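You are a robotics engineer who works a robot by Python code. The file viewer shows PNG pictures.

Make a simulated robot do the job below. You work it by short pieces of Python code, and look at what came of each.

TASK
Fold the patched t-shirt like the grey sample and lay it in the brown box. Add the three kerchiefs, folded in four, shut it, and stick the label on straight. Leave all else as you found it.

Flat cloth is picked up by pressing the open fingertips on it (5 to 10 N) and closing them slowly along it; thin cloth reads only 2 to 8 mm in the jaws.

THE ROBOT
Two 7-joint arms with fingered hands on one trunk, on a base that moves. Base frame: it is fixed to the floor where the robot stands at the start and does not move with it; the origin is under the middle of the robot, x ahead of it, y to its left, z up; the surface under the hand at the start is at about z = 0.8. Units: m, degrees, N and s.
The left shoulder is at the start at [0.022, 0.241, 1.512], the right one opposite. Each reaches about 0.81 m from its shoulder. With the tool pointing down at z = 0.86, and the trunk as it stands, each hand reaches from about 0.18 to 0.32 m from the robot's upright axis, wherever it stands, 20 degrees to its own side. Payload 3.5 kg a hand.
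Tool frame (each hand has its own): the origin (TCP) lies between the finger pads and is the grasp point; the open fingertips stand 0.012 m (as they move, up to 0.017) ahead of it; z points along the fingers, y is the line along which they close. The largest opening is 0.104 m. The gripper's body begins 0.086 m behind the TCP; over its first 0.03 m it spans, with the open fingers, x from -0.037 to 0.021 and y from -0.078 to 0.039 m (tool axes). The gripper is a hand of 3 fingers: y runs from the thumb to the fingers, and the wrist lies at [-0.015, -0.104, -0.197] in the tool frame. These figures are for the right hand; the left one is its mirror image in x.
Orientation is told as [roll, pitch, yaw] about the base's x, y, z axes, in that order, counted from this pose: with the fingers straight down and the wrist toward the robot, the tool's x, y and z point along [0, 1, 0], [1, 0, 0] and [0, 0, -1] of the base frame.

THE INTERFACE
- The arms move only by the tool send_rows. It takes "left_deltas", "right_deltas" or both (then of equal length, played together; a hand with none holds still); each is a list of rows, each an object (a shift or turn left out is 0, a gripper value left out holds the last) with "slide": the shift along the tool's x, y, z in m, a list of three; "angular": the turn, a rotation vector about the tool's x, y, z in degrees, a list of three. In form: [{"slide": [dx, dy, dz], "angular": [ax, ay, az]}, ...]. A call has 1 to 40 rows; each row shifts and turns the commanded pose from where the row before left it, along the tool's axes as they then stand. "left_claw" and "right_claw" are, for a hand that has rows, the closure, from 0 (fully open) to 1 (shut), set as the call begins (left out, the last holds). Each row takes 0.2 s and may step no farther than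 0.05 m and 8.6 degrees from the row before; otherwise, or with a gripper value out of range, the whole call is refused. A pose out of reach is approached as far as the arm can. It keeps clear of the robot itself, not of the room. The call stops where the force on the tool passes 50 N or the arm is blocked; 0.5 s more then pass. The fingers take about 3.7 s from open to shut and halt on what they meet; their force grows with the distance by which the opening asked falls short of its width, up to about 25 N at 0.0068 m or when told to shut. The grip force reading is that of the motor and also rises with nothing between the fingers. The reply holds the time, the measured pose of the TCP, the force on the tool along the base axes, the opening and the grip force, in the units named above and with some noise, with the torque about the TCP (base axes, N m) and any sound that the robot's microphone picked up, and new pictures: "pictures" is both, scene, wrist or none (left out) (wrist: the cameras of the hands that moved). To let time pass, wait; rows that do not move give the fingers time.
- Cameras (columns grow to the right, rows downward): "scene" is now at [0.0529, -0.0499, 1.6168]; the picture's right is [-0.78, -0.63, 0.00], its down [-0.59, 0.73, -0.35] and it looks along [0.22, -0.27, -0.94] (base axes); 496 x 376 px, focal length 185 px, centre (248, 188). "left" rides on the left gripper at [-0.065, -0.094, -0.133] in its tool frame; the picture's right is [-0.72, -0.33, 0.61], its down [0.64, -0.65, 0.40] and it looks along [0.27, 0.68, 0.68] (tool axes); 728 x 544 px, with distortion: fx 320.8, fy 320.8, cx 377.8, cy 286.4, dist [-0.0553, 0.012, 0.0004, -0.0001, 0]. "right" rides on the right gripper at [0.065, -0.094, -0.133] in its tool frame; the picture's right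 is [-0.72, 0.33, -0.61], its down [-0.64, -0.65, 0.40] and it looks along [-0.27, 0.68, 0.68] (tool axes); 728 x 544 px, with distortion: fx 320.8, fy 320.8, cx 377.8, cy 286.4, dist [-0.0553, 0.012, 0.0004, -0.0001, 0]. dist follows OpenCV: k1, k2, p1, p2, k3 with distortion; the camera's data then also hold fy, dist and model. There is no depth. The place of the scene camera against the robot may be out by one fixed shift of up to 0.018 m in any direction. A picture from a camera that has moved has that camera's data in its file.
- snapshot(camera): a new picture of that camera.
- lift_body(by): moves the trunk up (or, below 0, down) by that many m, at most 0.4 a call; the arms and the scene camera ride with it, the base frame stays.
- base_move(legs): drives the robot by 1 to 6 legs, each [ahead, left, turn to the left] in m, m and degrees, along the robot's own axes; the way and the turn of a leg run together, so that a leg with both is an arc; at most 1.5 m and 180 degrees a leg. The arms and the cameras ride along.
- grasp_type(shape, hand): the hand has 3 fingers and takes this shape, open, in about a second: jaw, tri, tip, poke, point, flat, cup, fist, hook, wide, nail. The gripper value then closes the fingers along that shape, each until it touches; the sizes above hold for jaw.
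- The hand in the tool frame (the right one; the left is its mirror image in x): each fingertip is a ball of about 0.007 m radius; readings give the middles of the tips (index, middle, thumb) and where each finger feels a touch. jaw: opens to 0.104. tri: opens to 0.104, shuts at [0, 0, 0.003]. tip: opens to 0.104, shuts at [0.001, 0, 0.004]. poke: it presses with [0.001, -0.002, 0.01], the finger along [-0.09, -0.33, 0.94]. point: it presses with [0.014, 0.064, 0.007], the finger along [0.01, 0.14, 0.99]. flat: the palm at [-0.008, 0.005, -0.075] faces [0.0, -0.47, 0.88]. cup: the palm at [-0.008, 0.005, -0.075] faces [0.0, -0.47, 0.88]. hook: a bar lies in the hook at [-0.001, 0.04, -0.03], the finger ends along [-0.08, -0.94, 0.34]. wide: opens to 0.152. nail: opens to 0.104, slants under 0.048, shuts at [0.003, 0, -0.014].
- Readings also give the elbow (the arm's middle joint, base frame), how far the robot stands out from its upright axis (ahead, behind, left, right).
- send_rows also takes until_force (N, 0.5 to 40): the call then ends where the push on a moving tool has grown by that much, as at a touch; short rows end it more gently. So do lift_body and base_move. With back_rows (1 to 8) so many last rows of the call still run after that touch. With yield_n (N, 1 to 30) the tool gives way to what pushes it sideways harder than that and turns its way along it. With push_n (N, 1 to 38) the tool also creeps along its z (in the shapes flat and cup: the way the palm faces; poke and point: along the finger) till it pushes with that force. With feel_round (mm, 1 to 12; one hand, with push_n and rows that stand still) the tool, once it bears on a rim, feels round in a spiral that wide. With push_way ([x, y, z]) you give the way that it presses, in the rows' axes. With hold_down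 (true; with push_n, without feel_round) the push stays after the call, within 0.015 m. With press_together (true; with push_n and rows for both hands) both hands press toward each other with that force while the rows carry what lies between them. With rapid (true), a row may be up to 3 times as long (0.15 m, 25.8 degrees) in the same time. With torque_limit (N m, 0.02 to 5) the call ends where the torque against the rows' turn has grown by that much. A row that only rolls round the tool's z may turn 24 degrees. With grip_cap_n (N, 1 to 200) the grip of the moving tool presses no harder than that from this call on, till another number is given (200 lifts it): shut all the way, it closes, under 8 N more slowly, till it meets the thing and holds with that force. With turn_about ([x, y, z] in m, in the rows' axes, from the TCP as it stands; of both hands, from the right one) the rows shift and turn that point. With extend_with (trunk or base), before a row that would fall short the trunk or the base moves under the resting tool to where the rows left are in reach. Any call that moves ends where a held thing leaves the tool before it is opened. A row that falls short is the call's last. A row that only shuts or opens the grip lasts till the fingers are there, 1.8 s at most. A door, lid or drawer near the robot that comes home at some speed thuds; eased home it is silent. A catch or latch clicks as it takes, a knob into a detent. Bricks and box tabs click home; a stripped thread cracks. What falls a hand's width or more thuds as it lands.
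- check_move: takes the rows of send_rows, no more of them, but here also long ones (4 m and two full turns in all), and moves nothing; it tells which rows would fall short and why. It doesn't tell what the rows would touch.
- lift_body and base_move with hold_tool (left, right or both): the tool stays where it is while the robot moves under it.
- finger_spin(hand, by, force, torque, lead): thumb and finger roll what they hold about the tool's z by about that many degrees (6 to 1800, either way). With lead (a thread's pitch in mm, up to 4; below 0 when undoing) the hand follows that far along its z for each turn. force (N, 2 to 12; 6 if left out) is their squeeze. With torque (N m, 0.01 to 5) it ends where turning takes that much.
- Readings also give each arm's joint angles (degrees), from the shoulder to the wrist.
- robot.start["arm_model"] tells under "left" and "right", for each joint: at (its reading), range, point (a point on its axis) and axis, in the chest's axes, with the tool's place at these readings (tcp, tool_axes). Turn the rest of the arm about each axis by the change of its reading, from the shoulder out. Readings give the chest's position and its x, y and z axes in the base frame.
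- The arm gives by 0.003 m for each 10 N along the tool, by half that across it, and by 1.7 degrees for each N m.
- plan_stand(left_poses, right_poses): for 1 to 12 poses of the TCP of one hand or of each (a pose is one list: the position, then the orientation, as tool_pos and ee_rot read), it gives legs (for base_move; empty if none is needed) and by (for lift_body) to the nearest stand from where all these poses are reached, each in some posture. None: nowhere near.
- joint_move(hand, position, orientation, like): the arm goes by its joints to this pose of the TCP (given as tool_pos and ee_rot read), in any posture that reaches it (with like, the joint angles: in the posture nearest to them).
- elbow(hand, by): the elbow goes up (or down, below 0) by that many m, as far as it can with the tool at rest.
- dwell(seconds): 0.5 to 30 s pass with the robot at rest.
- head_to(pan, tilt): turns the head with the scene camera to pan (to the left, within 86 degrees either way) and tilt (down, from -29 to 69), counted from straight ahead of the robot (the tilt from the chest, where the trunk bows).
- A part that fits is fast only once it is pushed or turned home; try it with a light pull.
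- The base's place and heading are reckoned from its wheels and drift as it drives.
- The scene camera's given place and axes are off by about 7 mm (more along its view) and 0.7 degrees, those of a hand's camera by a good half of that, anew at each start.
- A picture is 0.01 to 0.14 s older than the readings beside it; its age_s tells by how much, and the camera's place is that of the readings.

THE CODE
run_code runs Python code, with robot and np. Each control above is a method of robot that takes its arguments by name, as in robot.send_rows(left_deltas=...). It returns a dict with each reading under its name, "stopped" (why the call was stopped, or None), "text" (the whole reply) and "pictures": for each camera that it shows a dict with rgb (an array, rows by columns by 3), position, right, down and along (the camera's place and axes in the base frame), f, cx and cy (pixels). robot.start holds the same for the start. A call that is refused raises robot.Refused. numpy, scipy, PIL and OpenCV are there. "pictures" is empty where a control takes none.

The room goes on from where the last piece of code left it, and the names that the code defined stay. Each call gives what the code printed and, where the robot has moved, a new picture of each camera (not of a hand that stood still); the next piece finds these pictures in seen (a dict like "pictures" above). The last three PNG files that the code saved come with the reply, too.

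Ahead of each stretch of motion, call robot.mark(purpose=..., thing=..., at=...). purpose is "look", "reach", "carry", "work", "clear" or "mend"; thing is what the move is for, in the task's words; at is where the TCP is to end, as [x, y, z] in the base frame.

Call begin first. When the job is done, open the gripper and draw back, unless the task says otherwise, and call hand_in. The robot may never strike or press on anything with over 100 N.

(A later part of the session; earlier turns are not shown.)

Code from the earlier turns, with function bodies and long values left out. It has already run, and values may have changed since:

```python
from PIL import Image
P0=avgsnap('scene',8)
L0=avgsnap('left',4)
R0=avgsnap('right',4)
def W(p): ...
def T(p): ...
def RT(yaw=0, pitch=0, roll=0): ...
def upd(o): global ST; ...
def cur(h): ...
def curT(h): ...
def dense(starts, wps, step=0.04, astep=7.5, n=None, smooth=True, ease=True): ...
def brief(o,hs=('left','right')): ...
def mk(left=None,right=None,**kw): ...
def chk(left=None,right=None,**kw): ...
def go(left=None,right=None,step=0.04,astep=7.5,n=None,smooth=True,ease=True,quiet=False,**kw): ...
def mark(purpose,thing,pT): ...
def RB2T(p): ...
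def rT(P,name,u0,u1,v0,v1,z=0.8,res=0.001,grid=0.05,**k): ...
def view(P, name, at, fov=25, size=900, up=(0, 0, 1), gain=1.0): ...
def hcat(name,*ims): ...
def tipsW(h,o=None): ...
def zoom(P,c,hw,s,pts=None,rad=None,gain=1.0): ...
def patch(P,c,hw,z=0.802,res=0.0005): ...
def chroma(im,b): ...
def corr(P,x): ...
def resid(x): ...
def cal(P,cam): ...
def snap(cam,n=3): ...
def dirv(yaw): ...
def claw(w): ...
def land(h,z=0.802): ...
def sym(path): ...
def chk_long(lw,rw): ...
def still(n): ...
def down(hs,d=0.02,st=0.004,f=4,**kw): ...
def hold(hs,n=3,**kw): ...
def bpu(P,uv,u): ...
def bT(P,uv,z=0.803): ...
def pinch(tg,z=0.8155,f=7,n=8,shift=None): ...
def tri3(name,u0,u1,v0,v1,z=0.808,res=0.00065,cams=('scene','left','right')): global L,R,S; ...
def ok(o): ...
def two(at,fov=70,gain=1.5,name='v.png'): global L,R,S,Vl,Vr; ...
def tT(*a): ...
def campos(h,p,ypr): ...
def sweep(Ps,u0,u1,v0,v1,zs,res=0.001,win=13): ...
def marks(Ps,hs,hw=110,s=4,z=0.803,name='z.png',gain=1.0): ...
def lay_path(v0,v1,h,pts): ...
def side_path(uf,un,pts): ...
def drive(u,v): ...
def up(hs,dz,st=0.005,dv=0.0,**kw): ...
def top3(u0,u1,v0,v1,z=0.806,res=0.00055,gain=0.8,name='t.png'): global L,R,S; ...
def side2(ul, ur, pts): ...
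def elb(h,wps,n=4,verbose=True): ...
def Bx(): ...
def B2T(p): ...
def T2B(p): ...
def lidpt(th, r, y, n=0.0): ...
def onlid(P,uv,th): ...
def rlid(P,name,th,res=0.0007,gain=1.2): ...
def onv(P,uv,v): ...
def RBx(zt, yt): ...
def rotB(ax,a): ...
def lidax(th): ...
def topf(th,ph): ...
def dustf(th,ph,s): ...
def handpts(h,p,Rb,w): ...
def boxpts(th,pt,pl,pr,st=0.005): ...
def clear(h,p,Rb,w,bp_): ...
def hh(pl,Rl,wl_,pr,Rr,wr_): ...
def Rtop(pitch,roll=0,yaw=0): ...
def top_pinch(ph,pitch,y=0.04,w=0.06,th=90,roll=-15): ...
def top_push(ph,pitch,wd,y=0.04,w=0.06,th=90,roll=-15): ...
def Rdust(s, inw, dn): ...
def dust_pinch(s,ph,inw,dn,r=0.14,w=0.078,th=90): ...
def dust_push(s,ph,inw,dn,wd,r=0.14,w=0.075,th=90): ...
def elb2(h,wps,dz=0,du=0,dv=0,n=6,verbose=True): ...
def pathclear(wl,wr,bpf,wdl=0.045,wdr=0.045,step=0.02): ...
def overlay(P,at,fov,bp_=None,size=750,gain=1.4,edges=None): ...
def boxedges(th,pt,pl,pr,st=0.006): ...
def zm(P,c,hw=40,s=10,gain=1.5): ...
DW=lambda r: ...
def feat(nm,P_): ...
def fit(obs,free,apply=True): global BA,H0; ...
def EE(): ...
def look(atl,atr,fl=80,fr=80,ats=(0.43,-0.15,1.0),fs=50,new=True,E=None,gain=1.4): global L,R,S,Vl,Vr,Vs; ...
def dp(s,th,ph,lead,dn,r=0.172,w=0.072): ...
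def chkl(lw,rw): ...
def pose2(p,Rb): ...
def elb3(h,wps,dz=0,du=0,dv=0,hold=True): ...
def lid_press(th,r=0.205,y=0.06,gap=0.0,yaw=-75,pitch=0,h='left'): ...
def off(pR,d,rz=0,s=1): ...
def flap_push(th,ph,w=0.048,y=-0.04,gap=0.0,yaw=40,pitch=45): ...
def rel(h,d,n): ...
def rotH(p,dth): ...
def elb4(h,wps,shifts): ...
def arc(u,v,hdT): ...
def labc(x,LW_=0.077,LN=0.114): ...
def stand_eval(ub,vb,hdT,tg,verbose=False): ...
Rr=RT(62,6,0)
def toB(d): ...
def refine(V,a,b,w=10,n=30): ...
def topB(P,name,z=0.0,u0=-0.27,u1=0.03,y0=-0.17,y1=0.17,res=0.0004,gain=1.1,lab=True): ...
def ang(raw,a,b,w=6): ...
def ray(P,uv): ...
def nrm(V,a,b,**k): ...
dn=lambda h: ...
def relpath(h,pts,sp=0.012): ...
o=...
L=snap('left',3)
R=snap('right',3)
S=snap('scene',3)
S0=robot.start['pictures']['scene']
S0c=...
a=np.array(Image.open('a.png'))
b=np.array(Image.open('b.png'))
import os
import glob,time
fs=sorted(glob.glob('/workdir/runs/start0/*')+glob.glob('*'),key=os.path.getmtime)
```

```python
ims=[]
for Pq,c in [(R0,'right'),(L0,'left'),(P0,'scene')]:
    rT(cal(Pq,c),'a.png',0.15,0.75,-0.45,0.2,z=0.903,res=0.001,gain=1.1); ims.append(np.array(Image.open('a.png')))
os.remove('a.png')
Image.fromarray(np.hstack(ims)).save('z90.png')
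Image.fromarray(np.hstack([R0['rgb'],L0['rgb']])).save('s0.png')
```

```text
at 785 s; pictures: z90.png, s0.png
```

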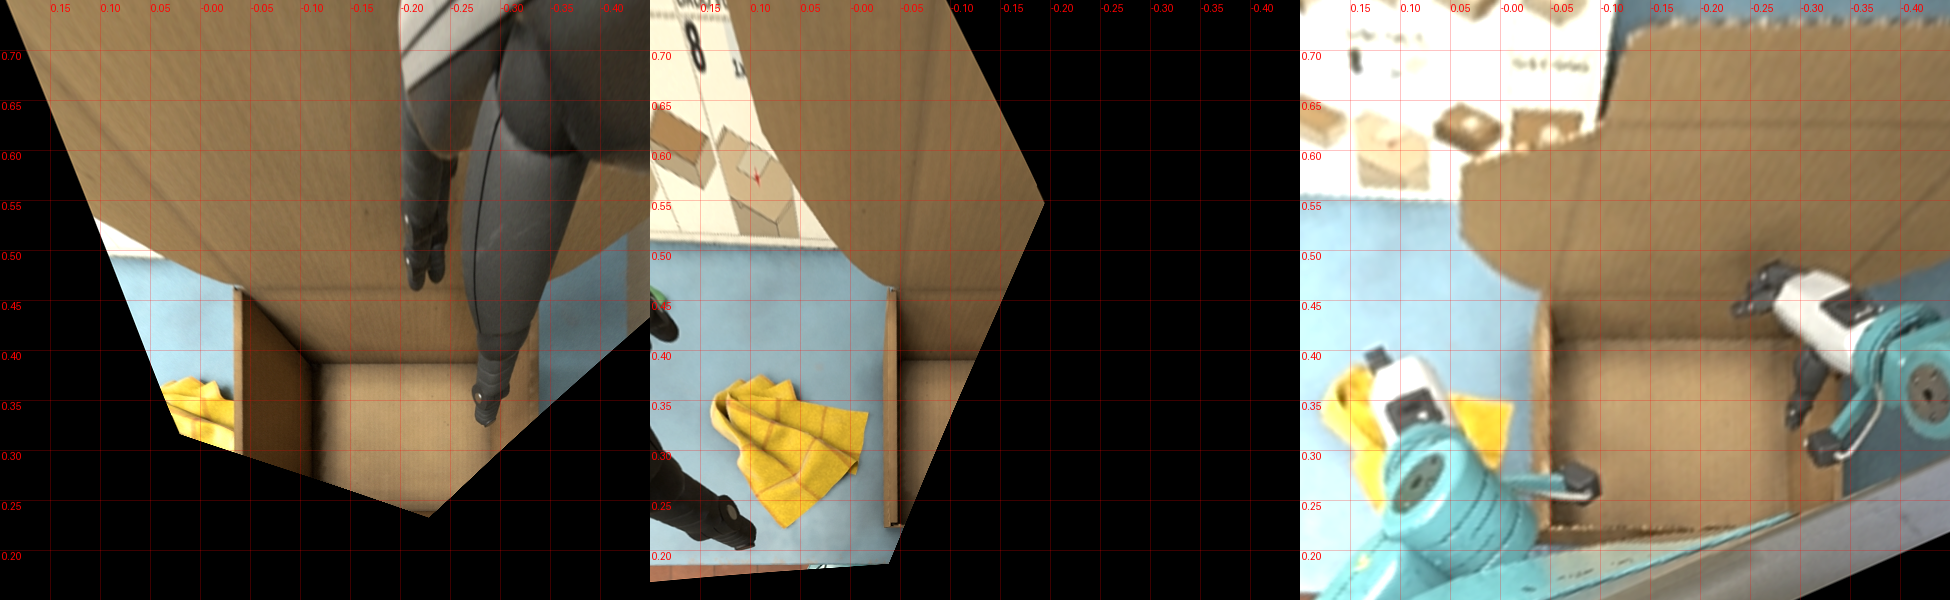

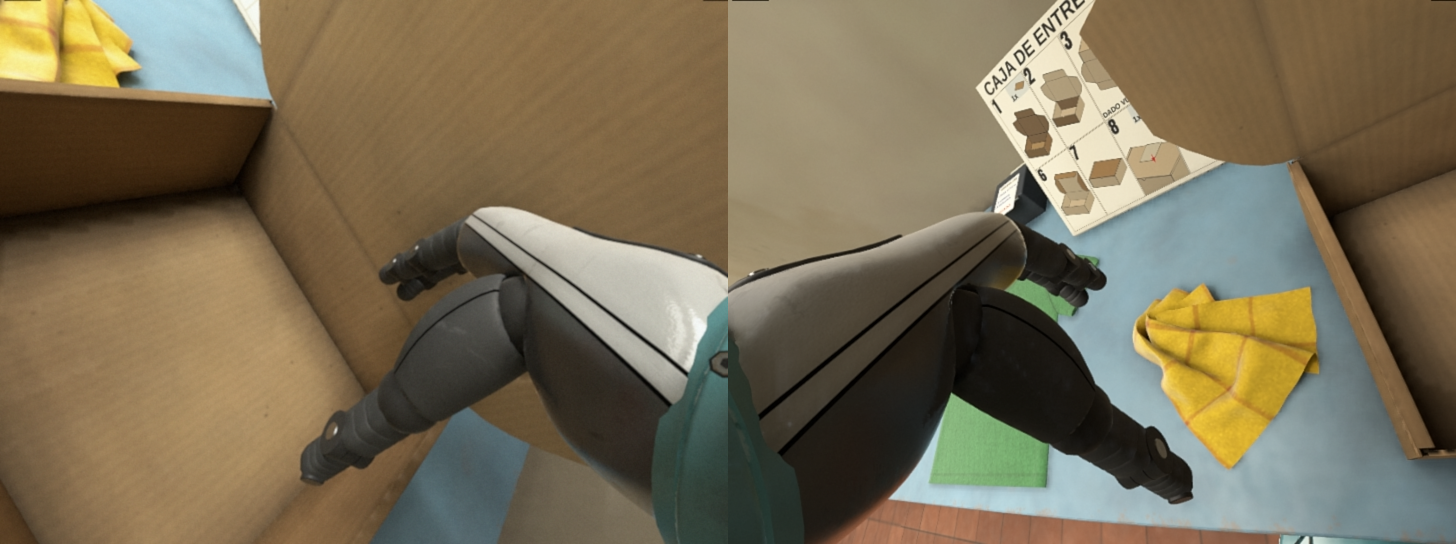

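```python
def R2(a): c,s=np.cos(np.radians(a)),np.sin(np.radians(a)); return np.array([[c,-s],[s,c]])
def fitbox(ptsT,ptsB):
    A=np.array(ptsB,float);Bq=np.array(ptsT,float)[:,:2]; a0=A-A.mean(0);b0=Bq-Bq.mean(0)
    th=np.degrees(np.arctan2((a0[:,0]*b0[:,1]-a0[:,1]*b0[:,0]).sum(),(a0*b0).sum())); h=Bq.mean(0)-R2(th)@A.mean(0)
    return h,th,np.abs(A@R2(th).T+h-Bq).max()
LB={'fl':(-0.060,0.0272),'fr':(-0.060,-0.050),'nl':(-0.1765,0.0262),'nr':(-0.1765,-0.050)}
pts=[B2T([-0.1316,0.014,0]),B2T([-0.1692,-0.053,0]),B2T([-0.2375,0.070,0])]
h,th,e=fitbox(pts,[LB['fl'],LB['fr'],LB['nl']]); print(h,th,e)
HT,AT=np.array([0.4805,-0.1424]),1.9
def slide_wps(h,th,HT,AT,k=4):
    out={}
    for hd in ('left','right'):
        p=curT(hd); q=R2(th).T@(p[:2]-h); c0=h+R2(th)@[-0.12,0]; c1=HT+R2(AT)@[-0.12,0]
        out[hd]=[(np.r_[c0+(c1-c0)*s+R2(th+(AT-th)*s)@(q-[-0.12,0]),p[2]],None) for s in np.arange(1,k+1)/k]
    return out
w=slide_wps(h,th,HT,AT); print(w['left'][-1],w['right'][-1])
print(hh(w['left'][-1][0],cur('left')[1],0,w['right'][-1][0],cur('right')[1],0))
c=chk(w['left'],w['right'])
if ok(c):
    mark('mend','brown box',w['right'][-1][0])
    o=go(w['left'],w['right'],n=16,push_n=7,left_claw=1,right_claw=1)
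    L=snap('left',3);R=snap('right',3);S=snap('scene',3)
    H0=np.r_[HT,0.902];BA=AT
    a,_=topB(R,None,z=0.0,gain=1.0);b,_=topB(S,None,z=0.0,gain=1.0)
    Image.fromarray(np.hstack([b,a])).save('v.png')
```

```text
[ 0.4043 -0.1616] -20.208978230820588 0.0015793004986106307
(array([ 0.3481, -0.0618,  0.9104]), None) (array([ 0.4094, -0.1534,  0.9155]), None)
0.059
2 rows: every row is in reach
left fingertips at the last pose, as now bent (base frame): [[0.298, -0.206, 0.903], [0.306, -0.19, 0.903], [0.297, -0.196, 0.904]]
right fingertips at the last pose, as now bent (base frame): [[0.308, -0.295, 0.907], [0.321, -0.308, 0.907], [0.31, -0.305, 0.909]]
t=788.3 stopped=None
 left T=[ 0.3455 -0.0588  0.9125] ypr=[-15.   30.2   0.4] F=[-1.8  2.9  5.7] w=0.0000 gf=7.1 q=[ 50  24 -77 101 -14 -58  74]
 right T=[ 0.4025 -0.1513  0.9171] ypr=[62.   5.9  0.3] F=[-3.2  0.2  6.9] w=0.0000 gf=3.2 q=[ 100   20 -133   67  -20   20  119]
 left joints allow a turn about the tool's z of: [340.0, -100.0] | right joints allow a turn about the tool's z of: [10.0, -30.0] | stops so far: 1
at 788 s; pictures: scene, right, left, v.png
```

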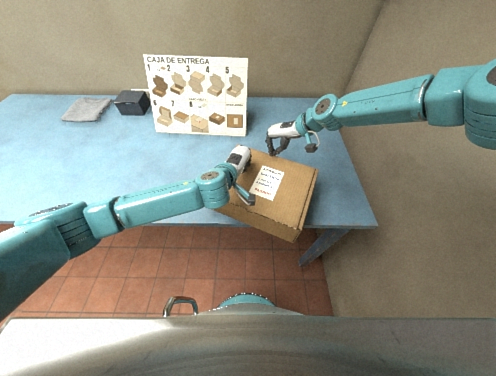

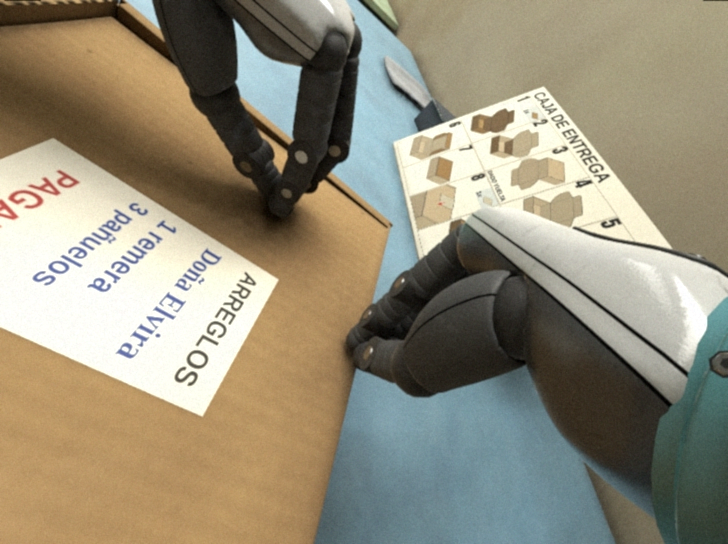

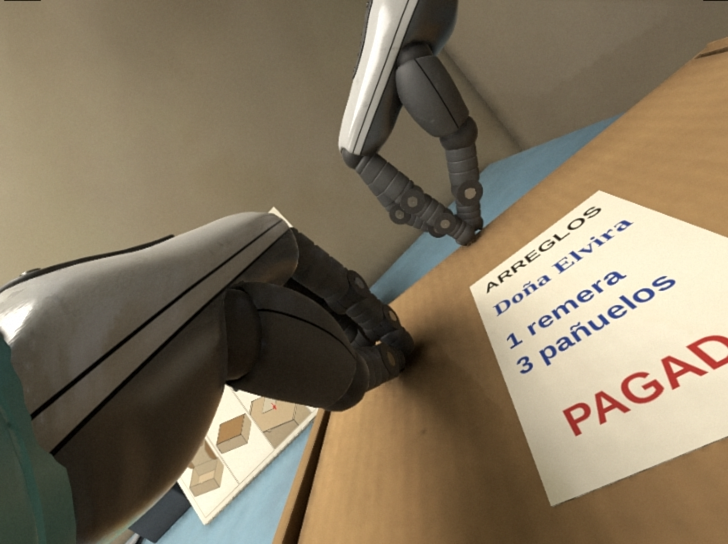

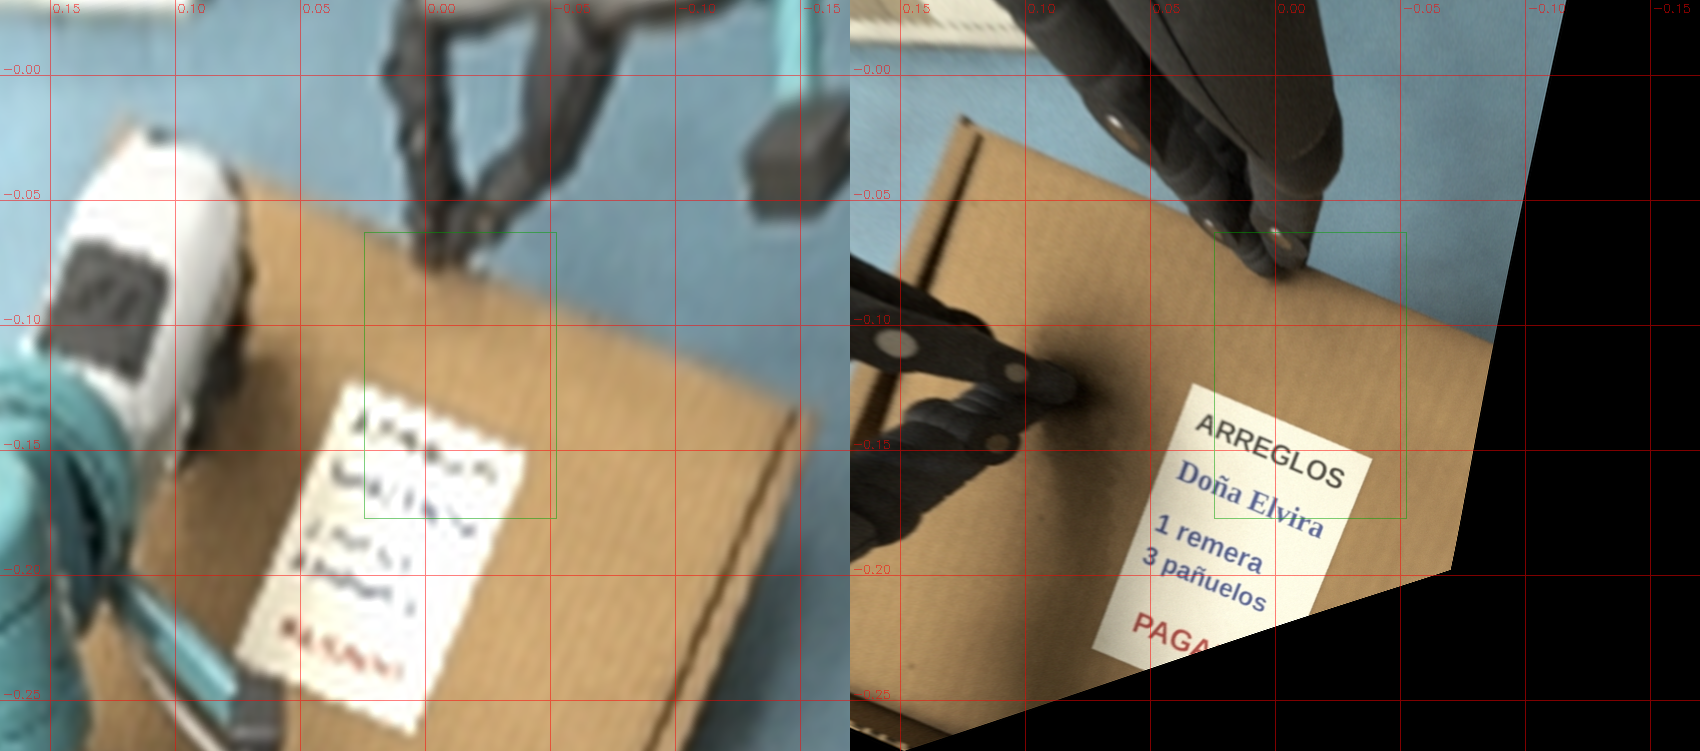

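```python
pts=[B2T([-0.1232,0.0332,0]),B2T([-0.1536,-0.0388,0]),B2T([-0.2292,0.0732,0])]
h,th,e=fitbox(pts,[LB['fl'],LB['fr'],LB['nl']]); print(h,th,e)
H0=np.r_[h,0.902];BA=float(th)
print('left',T2B(curT('left')),'right',T2B(curT('right')))
Rd=RT(BA+80,2,0)
dabs=[B2T([u,-0.0115,0.018]) for u in (-0.082,-0.118,-0.156)]
elb2('right',[(p,Rd) for p in dabs])
def boxpt(s,q,z,h=h,th=th):
    c0=h+R2(th)@[-0.12,0]; c1=HT+R2(AT)@[-0.12,0]
    return np.r_[c0+(c1-c0)*s+R2(th+(AT-th)*s)@(np.array(q)-[-0.12,0]),z]
for yw,pt in [(10,45),(25,45),(0,50)]:
    Rq=RT(yw,pt,0); print(yw,pt)
    w_=[(dabs[-1],Rd),(boxpt(0,(-0.25,-0.08),0.95),RT((yw+60)/2,pt/2,0)),(boxpt(0,(-0.275,-0.105),0.865),Rq),(boxpt(0.5,(-0.257,-0.105),0.86),Rq),(boxpt(1,(-0.257,-0.105),0.86),Rq)]
    elb2('right',w_); chk(None,w_)
Rq=RT(-15,45,0)
w_=[(B2T([-0.15,0.10,0.05]),RT(-15,33,0)),(boxpt(0,(-0.27,0.10),0.945),Rq),(boxpt(0,(-0.275,0.10),0.865),Rq),(boxpt(0.5,(-0.257,0.10),0.86),Rq),(boxpt(1,(-0.257,0.10),0.86),Rq)]
elb2('left',w_); chk(w_);
```

```text
[ 0.4035 -0.1609] -20.344000000834004 0.0019275058433793624
left [-0.0899  0.0756  0.0105] right [-0.0043  0.0087  0.0151]
[ 0.323 -0.143  0.92 ] elbow [ 0.157 -0.4    1.313] wrist [ 0.28  -0.247  1.113] q [ 112   19 -145   93  -60    3  170] err 0.0004
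[ 0.289 -0.131  0.92 ] elbow [ 0.156 -0.4    1.317] wrist [ 0.263 -0.241  1.113] q [ 113   19 -145   97  -59    2  170] err 0.013
[ 0.253 -0.117  0.92 ] elbow [ 0.156 -0.397  1.321] wrist [ 0.244 -0.233  1.112] q [ 114   18 -145  101  -58    1  170] err 0.0262
10 45
[ 0.253 -0.117  0.92 ] elbow [ 0.155 -0.402  1.32 ] wrist [ 0.21  -0.221  1.113] q [ 114   19 -142  109   23  -14   88] err 0.0
[ 0.141 -0.149  0.95 ] elbow [ 0.088 -0.518  1.16 ] wrist [ 0.023 -0.26   1.076] q [  76   45 -120  142  -18  -68   94] err 0.0203
[ 0.109 -0.164  0.865] elbow [ 0.008 -0.461  1.015] wrist [-0.098 -0.216  0.931] q [  38   31 -119  120  -64 -103  104] err 0.0
[ 0.174 -0.214  0.86 ] elbow [ 0.023 -0.506  1.058] wrist [-0.034 -0.266  0.926] q [  46   42 -118  119  -59  -92  113] err 0.0
[ 0.227 -0.256  0.86 ] elbow [ 0.028 -0.533  1.092] wrist [ 0.02  -0.308  0.926] q [  52   49 -117  115  -56  -82  121] err 0.0002
18 rows: right hand would fall short: row 9 (row 9: joint 4 at its end (1 is at the shoulder); short by 0.011 m and 4.0 degrees; another posture of the arm reaches the last pose; with extend_with the robot looks for a place from which the rows are in reach)
right fingertips at the last pose, as now bent (base frame): [[0.113, -0.322, 0.855], [0.108, -0.339, 0.855], [0.104, -0.329, 0.853]]
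25 45
[ 0.253 -0.117  0.92 ] elbow [ 0.155 -0.402  1.32 ] wrist [ 0.21  -0.221  1.113] q [ 114   19 -142  109   23  -14   88] err 0.0
[ 0.141 -0.149  0.95 ] elbow [ 0.086 -0.533  1.189] wrist [ 0.037 -0.279  1.082] q [  83   49 -125  142  -18  -56   95] err 0.0139
[ 0.109 -0.164  0.865] elbow [ 0.018 -0.501  1.051] wrist [-0.078 -0.268  0.931] q [  44   40 -124  122  -68  -86  109] err 0.0
[ 0.174 -0.214  0.86 ] elbow [ 0.026 -0.537  1.095] wrist [-0.013 -0.318  0.926] q [  53   49 -124  119  -67  -76  121] err 0.0
[ 0.227 -0.256  0.86 ] elbow [ 0.027 -0.556  1.125] wrist [ 0.04  -0.36   0.926] q [  60   55 -124  113  -67  -66  131] err 0.0002
16 rows: right hand would fall short: row 8 (row 8: joint 4 at its end (1 is at the shoulder); short by 0.005 m and 1.0 degrees; another posture of the arm reaches the last pose; with extend_with the robot looks for a place from which the rows are in reach)
right fingertips at the last pose, as now bent (base frame): [[0.111, -0.321, 0.855], [0.111, -0.338, 0.855], [0.105, -0.329, 0.853]]
0 50
[ 0.253 -0.117  0.92 ] elbow [ 0.155 -0.402  1.32 ] wrist [ 0.21  -0.221  1.113] q [ 114   19 -142  109   23  -14   88] err 0.0
[ 0.141 -0.149  0.95 ] elbow [ 0.084 -0.507  1.131] wrist [ 0.003 -0.247  1.065] q [  68   43 -118  142  -24  -78   95] err 0.0203
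[ 0.109 -0.164  0.865] elbow [-0.006 -0.426  0.992] wrist [-0.109 -0.179  0.912] q [  33   24 -116  112  -67 -113  103] err 0.0
[ 0.174 -0.214  0.86 ] elbow [ 0.015 -0.475  1.028] wrist [-0.045 -0.23   0.907] q [  40   35 -114  113  -61 -104  112] err 0.0003
[ 0.227 -0.256  0.86 ] elbow [ 0.025 -0.505  1.059] wrist [ 0.009 -0.271  0.907] q [  45   42 -112  111  -57  -95  118] err 0.0002
19 rows: right hand would fall short: row 9, 10 (row 9: joint 4 at its end (1 is at the shoulder); short by 0.006 m and 2.0 degrees; another posture of the arm reaches the last pose; with extend_with the robot looks for a place from which the rows are in reach)
right fingertips at the last pose, as now bent (base frame): [[0.113, -0.323, 0.856], [0.107, -0.339, 0.856], [0.105, -0.328, 0.853]]
[ 0.298 -0.015  0.952] elbow [0.017 0.313 1.06 ] wrist [0.113 0.05  1.061] q [ 47  36 -76 120 -16 -63  74] err 0.0002
[0.185 0.027 0.945] elbow [-0.081  0.366  1.051] wrist [-0.017  0.096  1.011] q [ 27  50 -81 134 -55 -64  90] err 0.0
[0.18  0.028 0.865] elbow [-0.092  0.35   1.031] wrist [-0.022  0.098  0.931] q [ 22  46 -84 118 -67 -61 103] err 0.0
[ 0.207 -0.012  0.86 ] elbow [-0.071  0.314  1.009] wrist [0.004 0.058 0.926] q [ 25  37 -83 112 -63 -60  99] err 0.0001
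[ 0.22  -0.051  0.86 ] elbow [-0.057  0.28   0.994] wrist [0.018 0.019 0.926] q [ 26  30 -83 107 -61 -61  96] err 0.0001
11 rows: every row is in reach
left fingertips at the last pose, as now bent (base frame): [[0.184, -0.146, 0.858], [0.193, -0.131, 0.856], [0.184, -0.136, 0.856]]
at 788 s; pictures: scene
```

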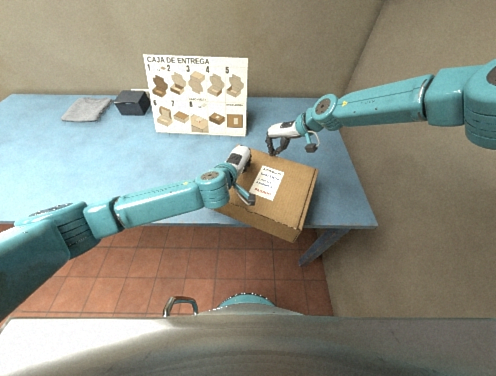

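```python
def simpush(h,th,q,path,rho,mu=0.5,rt=0.0):
    c=h+R2(th)@[-0.121,0]; a=th; r=np.array(q,float)-[-0.121,0]
    P_=np.array(path)[:,:2]
    for i in range(len(P_)-1):
        for k in range(40):
            v=R2(a).T@((P_[i+1]-P_[i])/40)
            M=np.eye(2)+np.outer([-r[1],r[0]],[-r[1],r[0]])/rho**2; f=np.linalg.solve(M,v)
            if f[0]<=0: continue
            if abs(f[1])>mu*f[0]:
                f=np.array([1,np.sign(f[1])*mu]); f*=v[0]/(M@f)[0]; r[1]+=v[1]-(M@f)[1]
            c=c+R2(a)@f; a+=np.degrees((r[0]*f[1]-r[1]*f[0])/rho**2)
    return np.round(c,3),round(a,1),round(r[1],3)
print('target centre',HT+R2(AT)@[-0.121,0])
for yq in (-0.06,-0.08,-0.10,-0.12):
    q=(-0.242,yq); path=[boxpt(s,q,0) for s in np.linspace(0,1,6)]
    print(yq,[simpush(h,th,q,path,rho) for rho in (0.11,0.15,0.19)])
for y1,y2,pt in [(-35,-25,42),(-45,-30,42),(-25,-20,38)]:
    w_=[(B2T([-0.10,0.07,0.045]),RT(-17,31,0)),(boxpt(0,(-0.255,-0.06),0.95),RT(y1,pt,0)),(boxpt(0,(-0.278,-0.095),0.868),RT(y1,pt,0)),(boxpt(0.5,(-0.259,-0.10),0.862),RT((y1+y2)/2,pt,0)),(boxpt(1,(-0.259,-0.10),0.862),RT(y2,pt,0))]
    elb2('left',w_); chk(w_)
```

```text
target centre [ 0.3596 -0.1464]
-0.06 [(array([ 0.356, -0.14 ]), np.float64(5.1), np.float64(-0.06)), (array([ 0.364, -0.155]), np.float64(-2.0), np.float64(-0.06)), (array([ 0.368, -0.165]), np.float64(-6.9), np.float64(-0.06))]
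-0.08 [(array([ 0.351, -0.135]), np.float64(7.6), np.float64(-0.08)), (array([ 0.362, -0.15 ]), np.float64(0.4), np.float64(-0.08)), (array([ 0.369, -0.161]), np.float64(-4.9), np.float64(-0.08))]
-0.1 [(array([ 0.345, -0.132]), np.float64(9.4), np.float64(-0.1)), (array([ 0.359, -0.145]), np.float64(2.4), np.float64(-0.1)), (array([ 0.368, -0.157]), np.float64(-3.0), np.float64(-0.1))]
-0.12 [(array([ 0.34 , -0.129]), np.float64(10.5), np.float64(-0.121)), (array([ 0.355, -0.142]), np.float64(4.1), np.float64(-0.12)), (array([ 0.366, -0.153]), np.float64(-1.3), np.float64(-0.12))]
[ 0.334 -0.06   0.947] elbow [0.051 0.269 1.061] wrist [0.156 0.01  1.062] q [ 52  27 -76 108 -11 -60  71] err 0.0001
[ 0.144 -0.128  0.95 ] elbow [-0.024  0.284  1.011] wrist [-0.02   0.004  1.027] q [ 35  30 -90 130 -42 -60  74] err 0.0
[ 0.11  -0.153  0.868] elbow [-0.06   0.256  0.983] wrist [-0.053 -0.021  0.945] q [ 26  25 -94 114 -59 -56  85] err 0.0
[ 0.173 -0.209  0.862] elbow [-0.034  0.184  0.975] wrist [-0.002 -0.091  0.939] q [ 29  11 -89  98 -54 -56  85] err 0.0
[ 0.225 -0.251  0.862] elbow [-0.016  0.122  0.982] wrist [ 0.041 -0.149  0.939] q [ 32  -1 -86  83 -53 -56  87] err 0.0003
14 rows: left hand would fall short: row 7, 8 (row 7: the arm would meet the robot's body; short by 0.01 m and 1.0 degrees; another posture of the arm reaches the last pose; with extend_with the robot looks for a place from which the rows are in reach)
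left fingertips at the last pose, as now bent (base frame): [[0.105, -0.331, 0.861], [0.117, -0.318, 0.858], [0.107, -0.321, 0.859]]
[ 0.334 -0.06   0.947] elbow [0.051 0.269 1.061] wrist [0.156 0.01  1.062] q [ 52  27 -76 108 -11 -60  71] err 0.0001
[ 0.144 -0.128  0.95 ] elbow [-0.02   0.309  1.03 ] wrist [0.006 0.03  1.027] q [ 38  36 -88 130 -36 -45  73] err 0.0
[ 0.11  -0.153  0.868] elbow [-0.064  0.279  0.992] wrist [-0.028  0.006  0.945] q [ 25  30 -89 115 -57 -40  83] err 0.0
[ 0.173 -0.209  0.862] elbow [-0.038  0.203  0.975] wrist [ 0.015 -0.07   0.939] q [ 28  14 -85 100 -53 -44  82] err 0.0
[ 0.225 -0.251  0.862] elbow [-0.023  0.134  0.977] wrist [ 0.051 -0.133  0.939] q [ 30   1 -82  85 -53 -47  83] err 0.0
14 rows: every row is in reach
left fingertips at the last pose, as now bent (base frame): [[0.105, -0.331, 0.86], [0.118, -0.319, 0.858], [0.107, -0.321, 0.859]]
[ 0.334 -0.06   0.947] elbow [0.051 0.269 1.061] wrist [0.156 0.01  1.062] q [ 52  27 -76 108 -11 -60  71] err 0.0001
[ 0.144 -0.128  0.95 ] elbow [-0.017  0.247  0.998] wrist [-0.035 -0.029  1.041] q [ 34  23 -91 130 -41 -77  71] err 0.0
[ 0.11  -0.153  0.868] elbow [-0.05   0.225  0.976] wrist [-0.069 -0.054  0.959] q [ 27  19 -98 114 -54 -72  83] err 0.0
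[ 0.173 -0.209  0.862] elbow [-0.023  0.161  0.978] wrist [-0.01  -0.117  0.953] q [ 31   6 -92  98 -48 -68  84] err 0.0
[ 0.225 -0.251  0.862] elbow [-0.004  0.107  0.991] wrist [ 0.039 -0.167  0.953] q [ 35  -4 -88  82 -45 -64  86] err 0.0003
14 rows: left hand would fall short: row 6, 7, 8 (row 6: the arm would meet the robot's body; short by 0.01 m and 0.0 degrees; another posture of the arm reaches the last pose; with extend_with the robot looks for a place from which the rows are in reach)
left fingertips at the last pose, as now bent (base frame): [[0.106, -0.331, 0.86], [0.117, -0.316, 0.858], [0.107, -0.321, 0.858]]
at 788 s; pictures: scene
```

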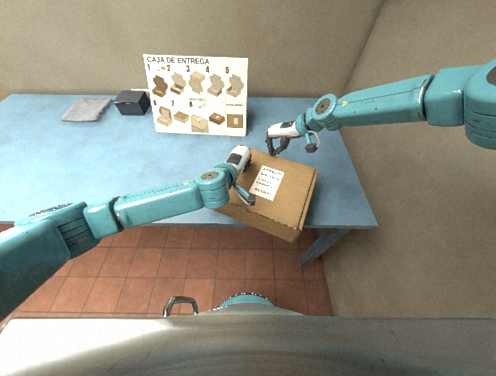

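```python
Rq=RT(-47,42,0)
wl=[(curT('left')+[0,0,0.03],RT(-17,31,0)),(boxpt(0,(-0.21,-0.03),0.96),RT(-40,40,0)),(boxpt(0,(-0.272,-0.085),0.935),Rq),(boxpt(0,(-0.276,-0.10),0.866),Rq)]
p_=curT('right')
wr=[(p_+[0,0,0.025],Rr),(p_+[0,0,0.035],Rr),(p_+[0,0,0.035],Rr),(p_+[0,0,0.035],Rr)]
c=chk(wl,wr)
d=dense({'left':cur('left'),'right':cur('right')},{'left':wl,'right':wr})
try: print(min(hh(T(a[0]),a[1],0,T(b[0]),b[1],0) for a,b in zip(d['left'],d['right'])))
except Exception as e: print('hh',e,type(d['left']),[hh(a[0],a[1],0,b[0],b[1],0) for a,b in zip(wl,wr)])
if ok(c):
    mark('mend','brown box',wl[-1][0])
    o=go(wl,wr,step=0.03,left_claw=1,right_claw=1)
    L=snap('left',2);S=snap('scene',3)
    view(S,'s.png',B2T([-0.16,-0.04,-0.02]),fov=55,size=900,gain=1.1);
```

```text
11 rows: every row is in reach
left fingertips at the last pose, as now bent (base frame): [[0.034, -0.199, 0.865], [0.05, -0.191, 0.863], [0.039, -0.191, 0.863]]
right fingertips at the last pose, as now bent (base frame): [[0.308, -0.295, 0.945], [0.318, -0.309, 0.945], [0.308, -0.306, 0.947]]
0.057
t=791.3 stopped=None
 left T=[ 0.1107 -0.1593  0.8638] ypr=[-46.8  41.9  -0.5] F=[ 2.8 -0.1 -1.8] w=0.0000 gf=2.7 q=[ 25  29 -87 114 -56 -36  83]
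 right T=[ 0.4045 -0.1522  0.9481] ypr=[62.   6.2 -0.2] F=[0.6 0.1 0.1] w=0.0000 gf=3.2 q=[ 105   21 -134   71  -20   20  121]
 left joints allow a turn about the tool's z of: [140.0, -20.0] | right joints allow a turn about the tool's z of: [10.0, -40.0] | stops so far: 1
at 791 s; pictures: scene, right, left, s.png
```

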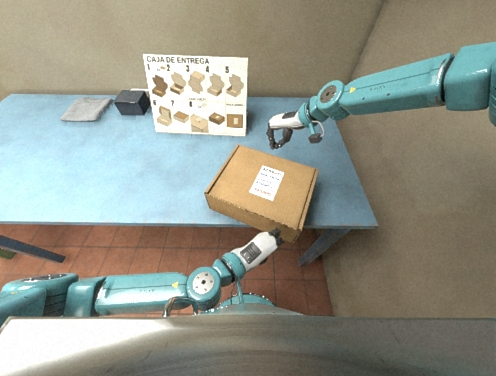

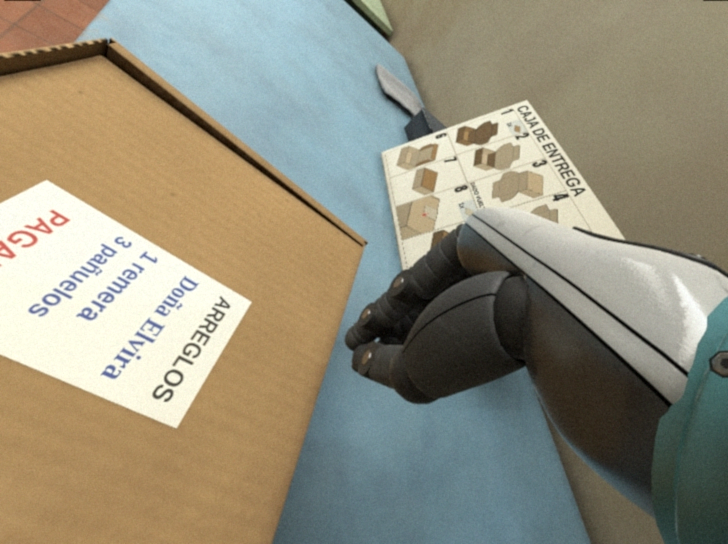

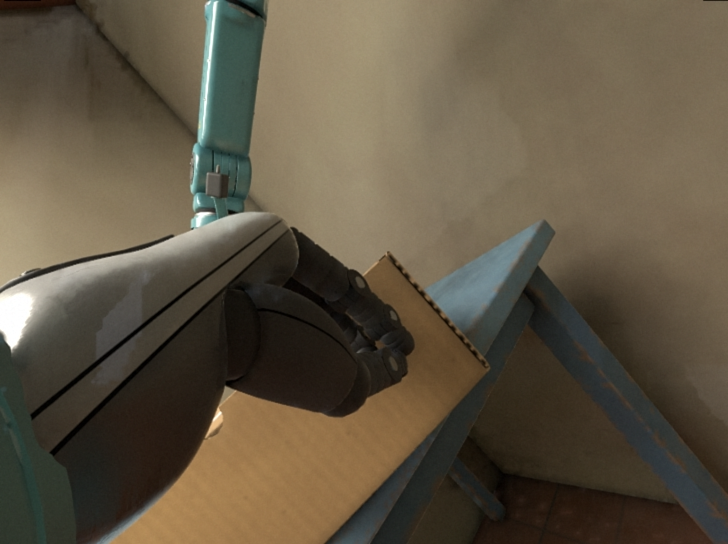

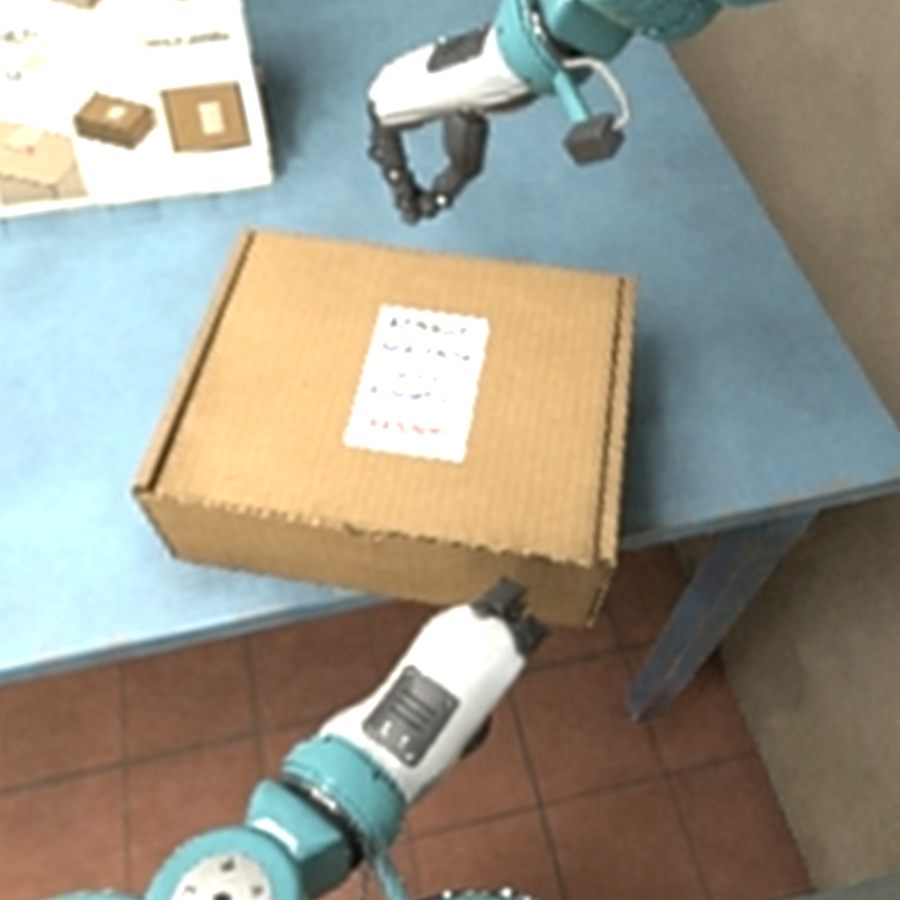

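```python
wl=[(boxpt(s,(-0.260,-0.103),0.860),RT(-47+17*s,42,0)) for s in (0.0,0.22,0.44,0.66)]
mark('mend','brown box',boxpt(1,(-0.260,-0.103),0.860))
o=go(wl,None,n=16,left_claw=1)
R=snap('right',3);S=snap('scene',3)
H0=np.r_[HT,0.902];BA=AT
a,_=topB(R,None,z=0.0,gain=1.0,u0=-0.31,y0=-0.19,y1=0.19,res=0.0005);b,_=topB(S,None,z=0.0,gain=1.0,u0=-0.31,y0=-0.19,y1=0.19,res=0.0005)
Image.fromarray(np.hstack([b,a])).save('v.png')
```

```text
t=794.7 stopped=None
 left T=[ 0.1876 -0.2259  0.8605] ypr=[-35.9  42.    0.1] F=[ 0.4  0.9 -2.7] w=0.0000 gf=2.9 q=[ 27  10 -82  95 -53 -44  80]
 left_touch: [-, [0.0161, 0.0214, -0.0009], -] | left joints allow a turn about the tool's z of: [140.0, -40.0] | stops so far: 1
at 795 s; pictures: scene, left, v.png
```

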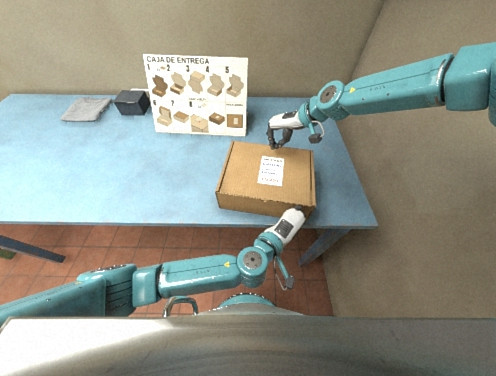

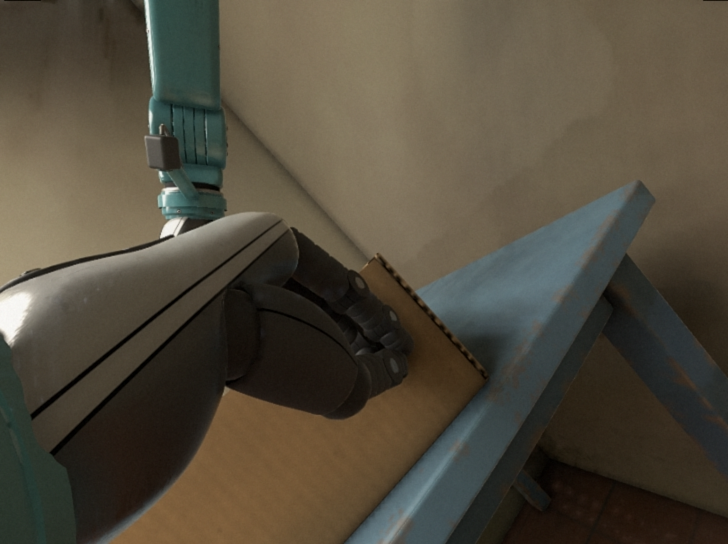

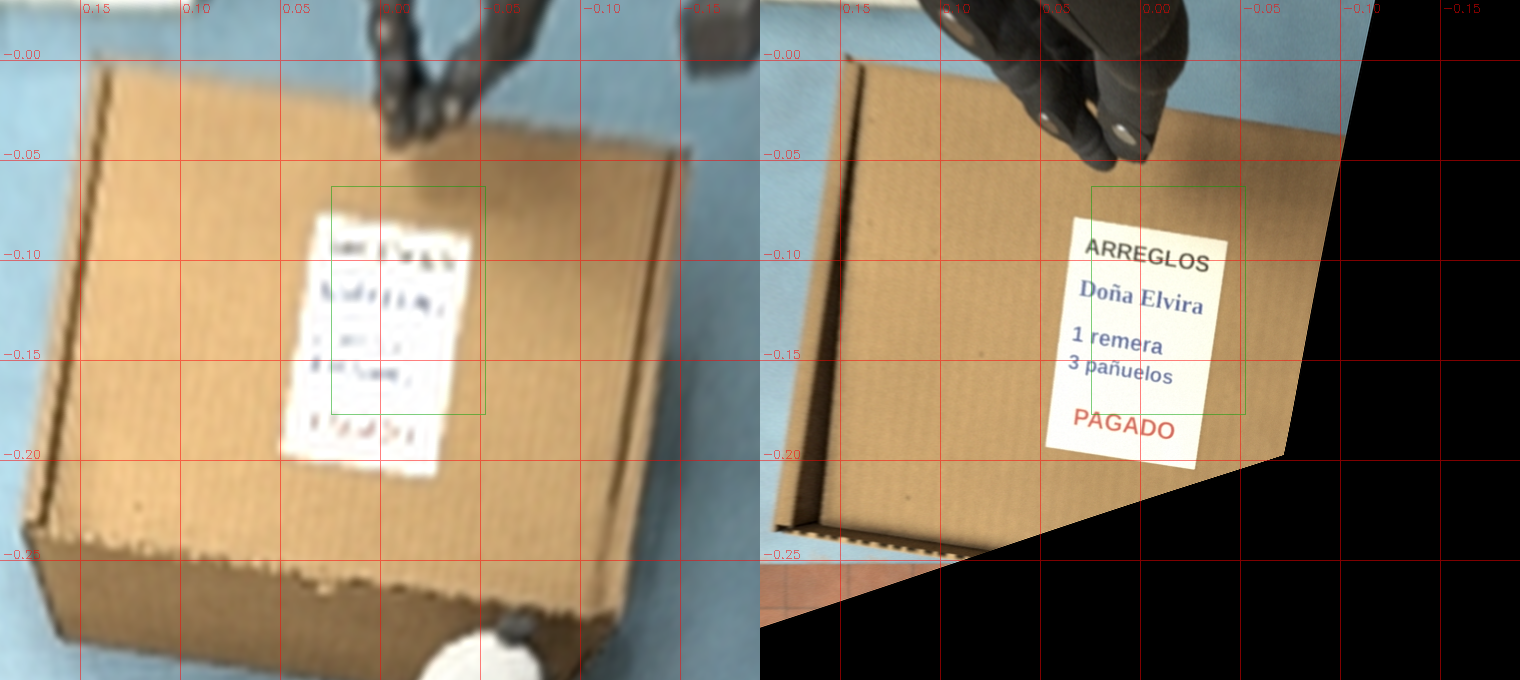

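```python
pxB=lambda x,y:B2T([0.03-y*0.0005,0.19-x*0.0005,0])
h2,th2,e=fitbox([pxB(314,217),pxB(467,241),pxB(286,446),pxB(435,469)],[LB['fl'],LB['fr'],LB['nl'],LB['nr']]); print(h2,th2,e)
pl=curT('left'); q=R2(th2).T@(pl[:2]-h2); print('tcp in box',q)
best=None
for du in np.arange(0.025,0.06,0.002):
    for dv in np.arange(-0.04,0.0,0.002):
        c_,a_,_=simpush(h2,th2,(-0.242,q[1]+0.003),[pl,pl+[du,dv,0]],0.16)
        cost=np.linalg.norm(c_-[0.3596,-0.1464])**2+(np.radians(a_-AT)*0.15)**2
        if best is None or cost<best[0]: best=(cost,du,dv,c_,a_)
print(best)
pe=pl+[best[1],best[2],0]
o=go([(pe,RT(-30,42,0))],None,n=8,left_claw=1)
R=snap('right',3);S=snap('scene',3)
a,_=topB(R,None,z=0.0,gain=1.0,u0=-0.31,y0=-0.19,y1=0.19,res=0.0005);b,_=topB(S,None,z=0.0,gain=1.0,u0=-0.31,y0=-0.19,y1=0.19,res=0.0005)
Image.fromarray(np.hstack([b,a])).save('v.png')
```

```text
[ 0.4577 -0.146 ] -6.166173736477899 0.0011799899753636156
tcp in box [-0.2599 -0.1085]
(np.float64(2.7368502750681296e-06), np.float64(0.03700000000000001), np.float64(-0.031999999999999994), array([ 0.36 , -0.145]), np.float64(2.2))
t=796.9 stopped=None
 left T=[ 0.2248 -0.257   0.8599] ypr=[-29.6  41.9  -0. ] F=[ 0.9  1.  -1.6] w=0.0000 gf=2.7 q=[ 28   0 -80  83 -54 -47  83]
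 left_touch: [-, [0.0161, 0.0223, -0.0009], -] | left joints allow a turn about the tool's z of: [120.0, -10.0] | stops so far: 1
at 797 s; pictures: scene, left, v.png
```

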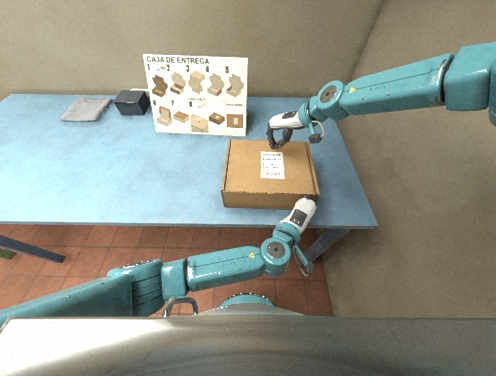

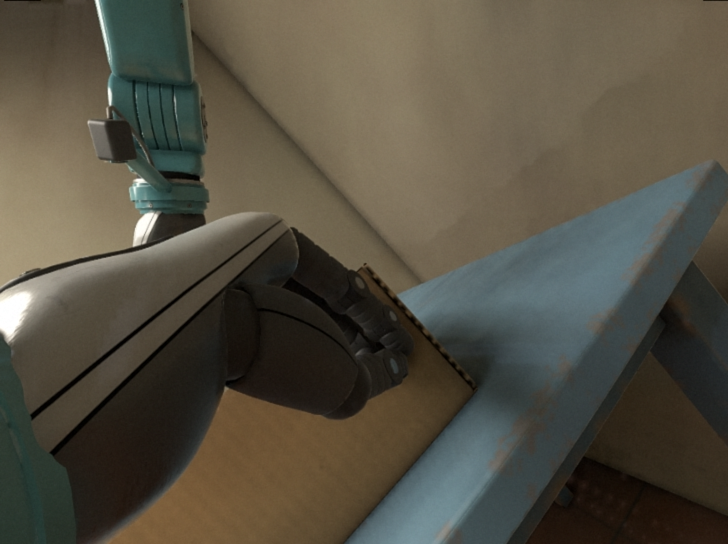

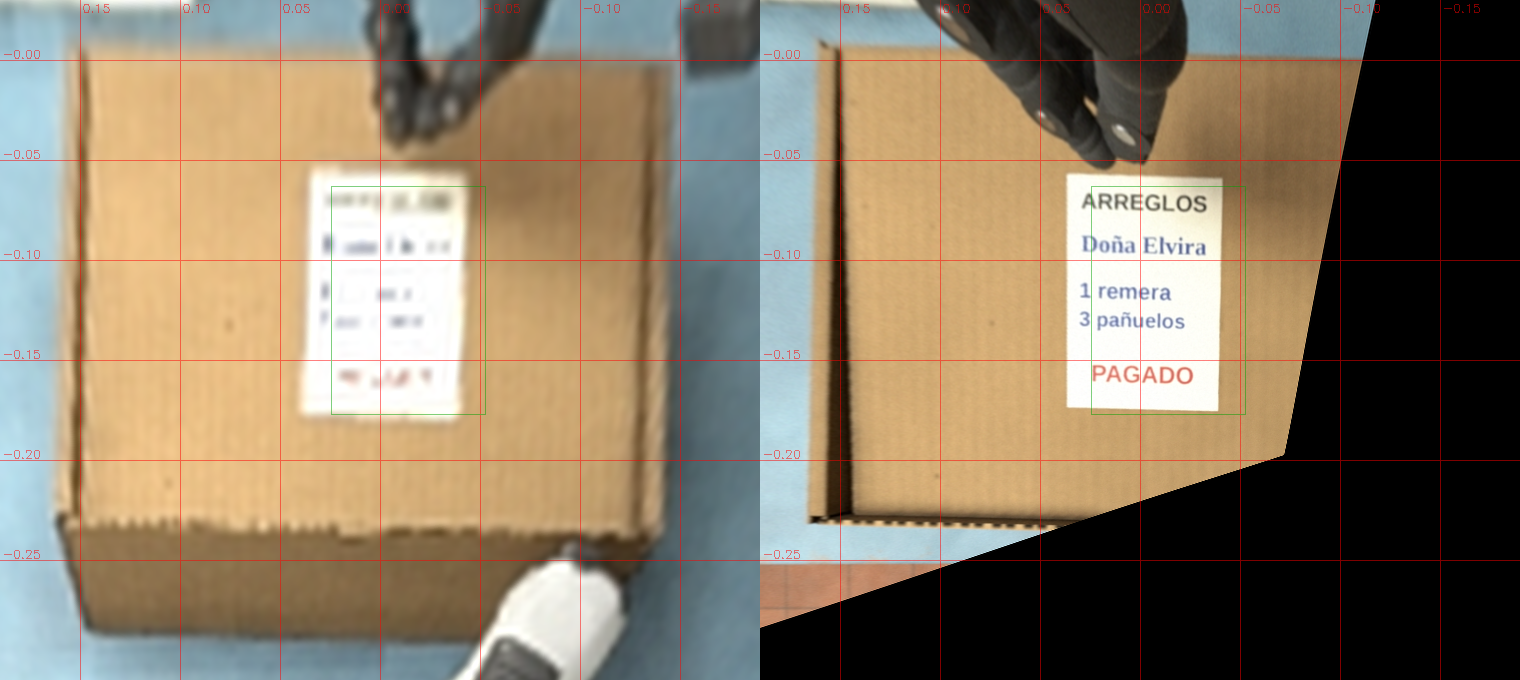

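```python
h3,th3,e=fitbox([pxB(307,174),pxB(463,178),pxB(307,407),pxB(458,411)],[LB['fl'],LB['fr'],LB['nl'],LB['nr']]); print(h3,th3,e)
H0=np.r_[h3,0.902];BA=float(th3)
Rd=RT(76,2,0)
dabs=[B2T([u,-0.0115,0.020]) for u in (-0.082,-0.118,-0.154)]
elb2('right',[(p,Rd) for p in dabs]); c2=chk(None,[(p,Rd) for p in dabs])
pl=curT('left')
wl=[(pl+[-0.025,0.02,0.02],RT(-30,42,0)),(np.array([0.17,-0.08,0.96]),RT(-33,42,0)),(np.array([0.20,0.10,1.00]),RT(-30,42,0))]
p_=curT('right')
wr=[(p_+(dabs[0]-p_)*s,RT(62+14*s,6-4*s,0)) for s in (0.33,0.66,1.0)]
c=chk(wl,wr)
d=dense({'left':cur('left'),'right':cur('right')},{'left':wl,'right':wr})
m_=min(hh(T(a[0]),a[1],0.1,T(b[0]),b[1],0.036) for a,b in zip(d['left'],d['right'])); print(m_)
```

```text
[ 0.4824 -0.1347] 0.8481434725696209 0.0006103655871503438
[ 0.401 -0.147  0.922] elbow [ 0.169 -0.379  1.242] wrist [ 0.388 -0.259  1.115] q [  97   16 -129   56  -21   37  109] err 0.0
[ 0.365 -0.148  0.922] elbow [ 0.164 -0.403  1.265] wrist [ 0.352 -0.26   1.115] q [ 102   21 -132   71  -23   28  113] err 0.0001
[ 0.329 -0.149  0.922] elbow [ 0.159 -0.418  1.284] wrist [ 0.316 -0.26   1.115] q [ 106   23 -136   83  -24   21  116] err 0.0001
4 rows: every row is in reach
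right fingertips at the last pose, as now bent (base frame): [[0.238, -0.26, 0.919], [0.252, -0.272, 0.919], [0.24, -0.273, 0.921]]
11 rows: every row is in reach
left fingertips at the last pose, as now bent (base frame): [[0.223, 0.001, 1.0], [0.237, 0.014, 0.998], [0.225, 0.012, 0.997]]
right fingertips at the last pose, as now bent (base frame): [[0.304, -0.288, 0.918], [0.318, -0.3, 0.918], [0.306, -0.301, 0.921]]
0.098
at 797 s; pictures: scene
```

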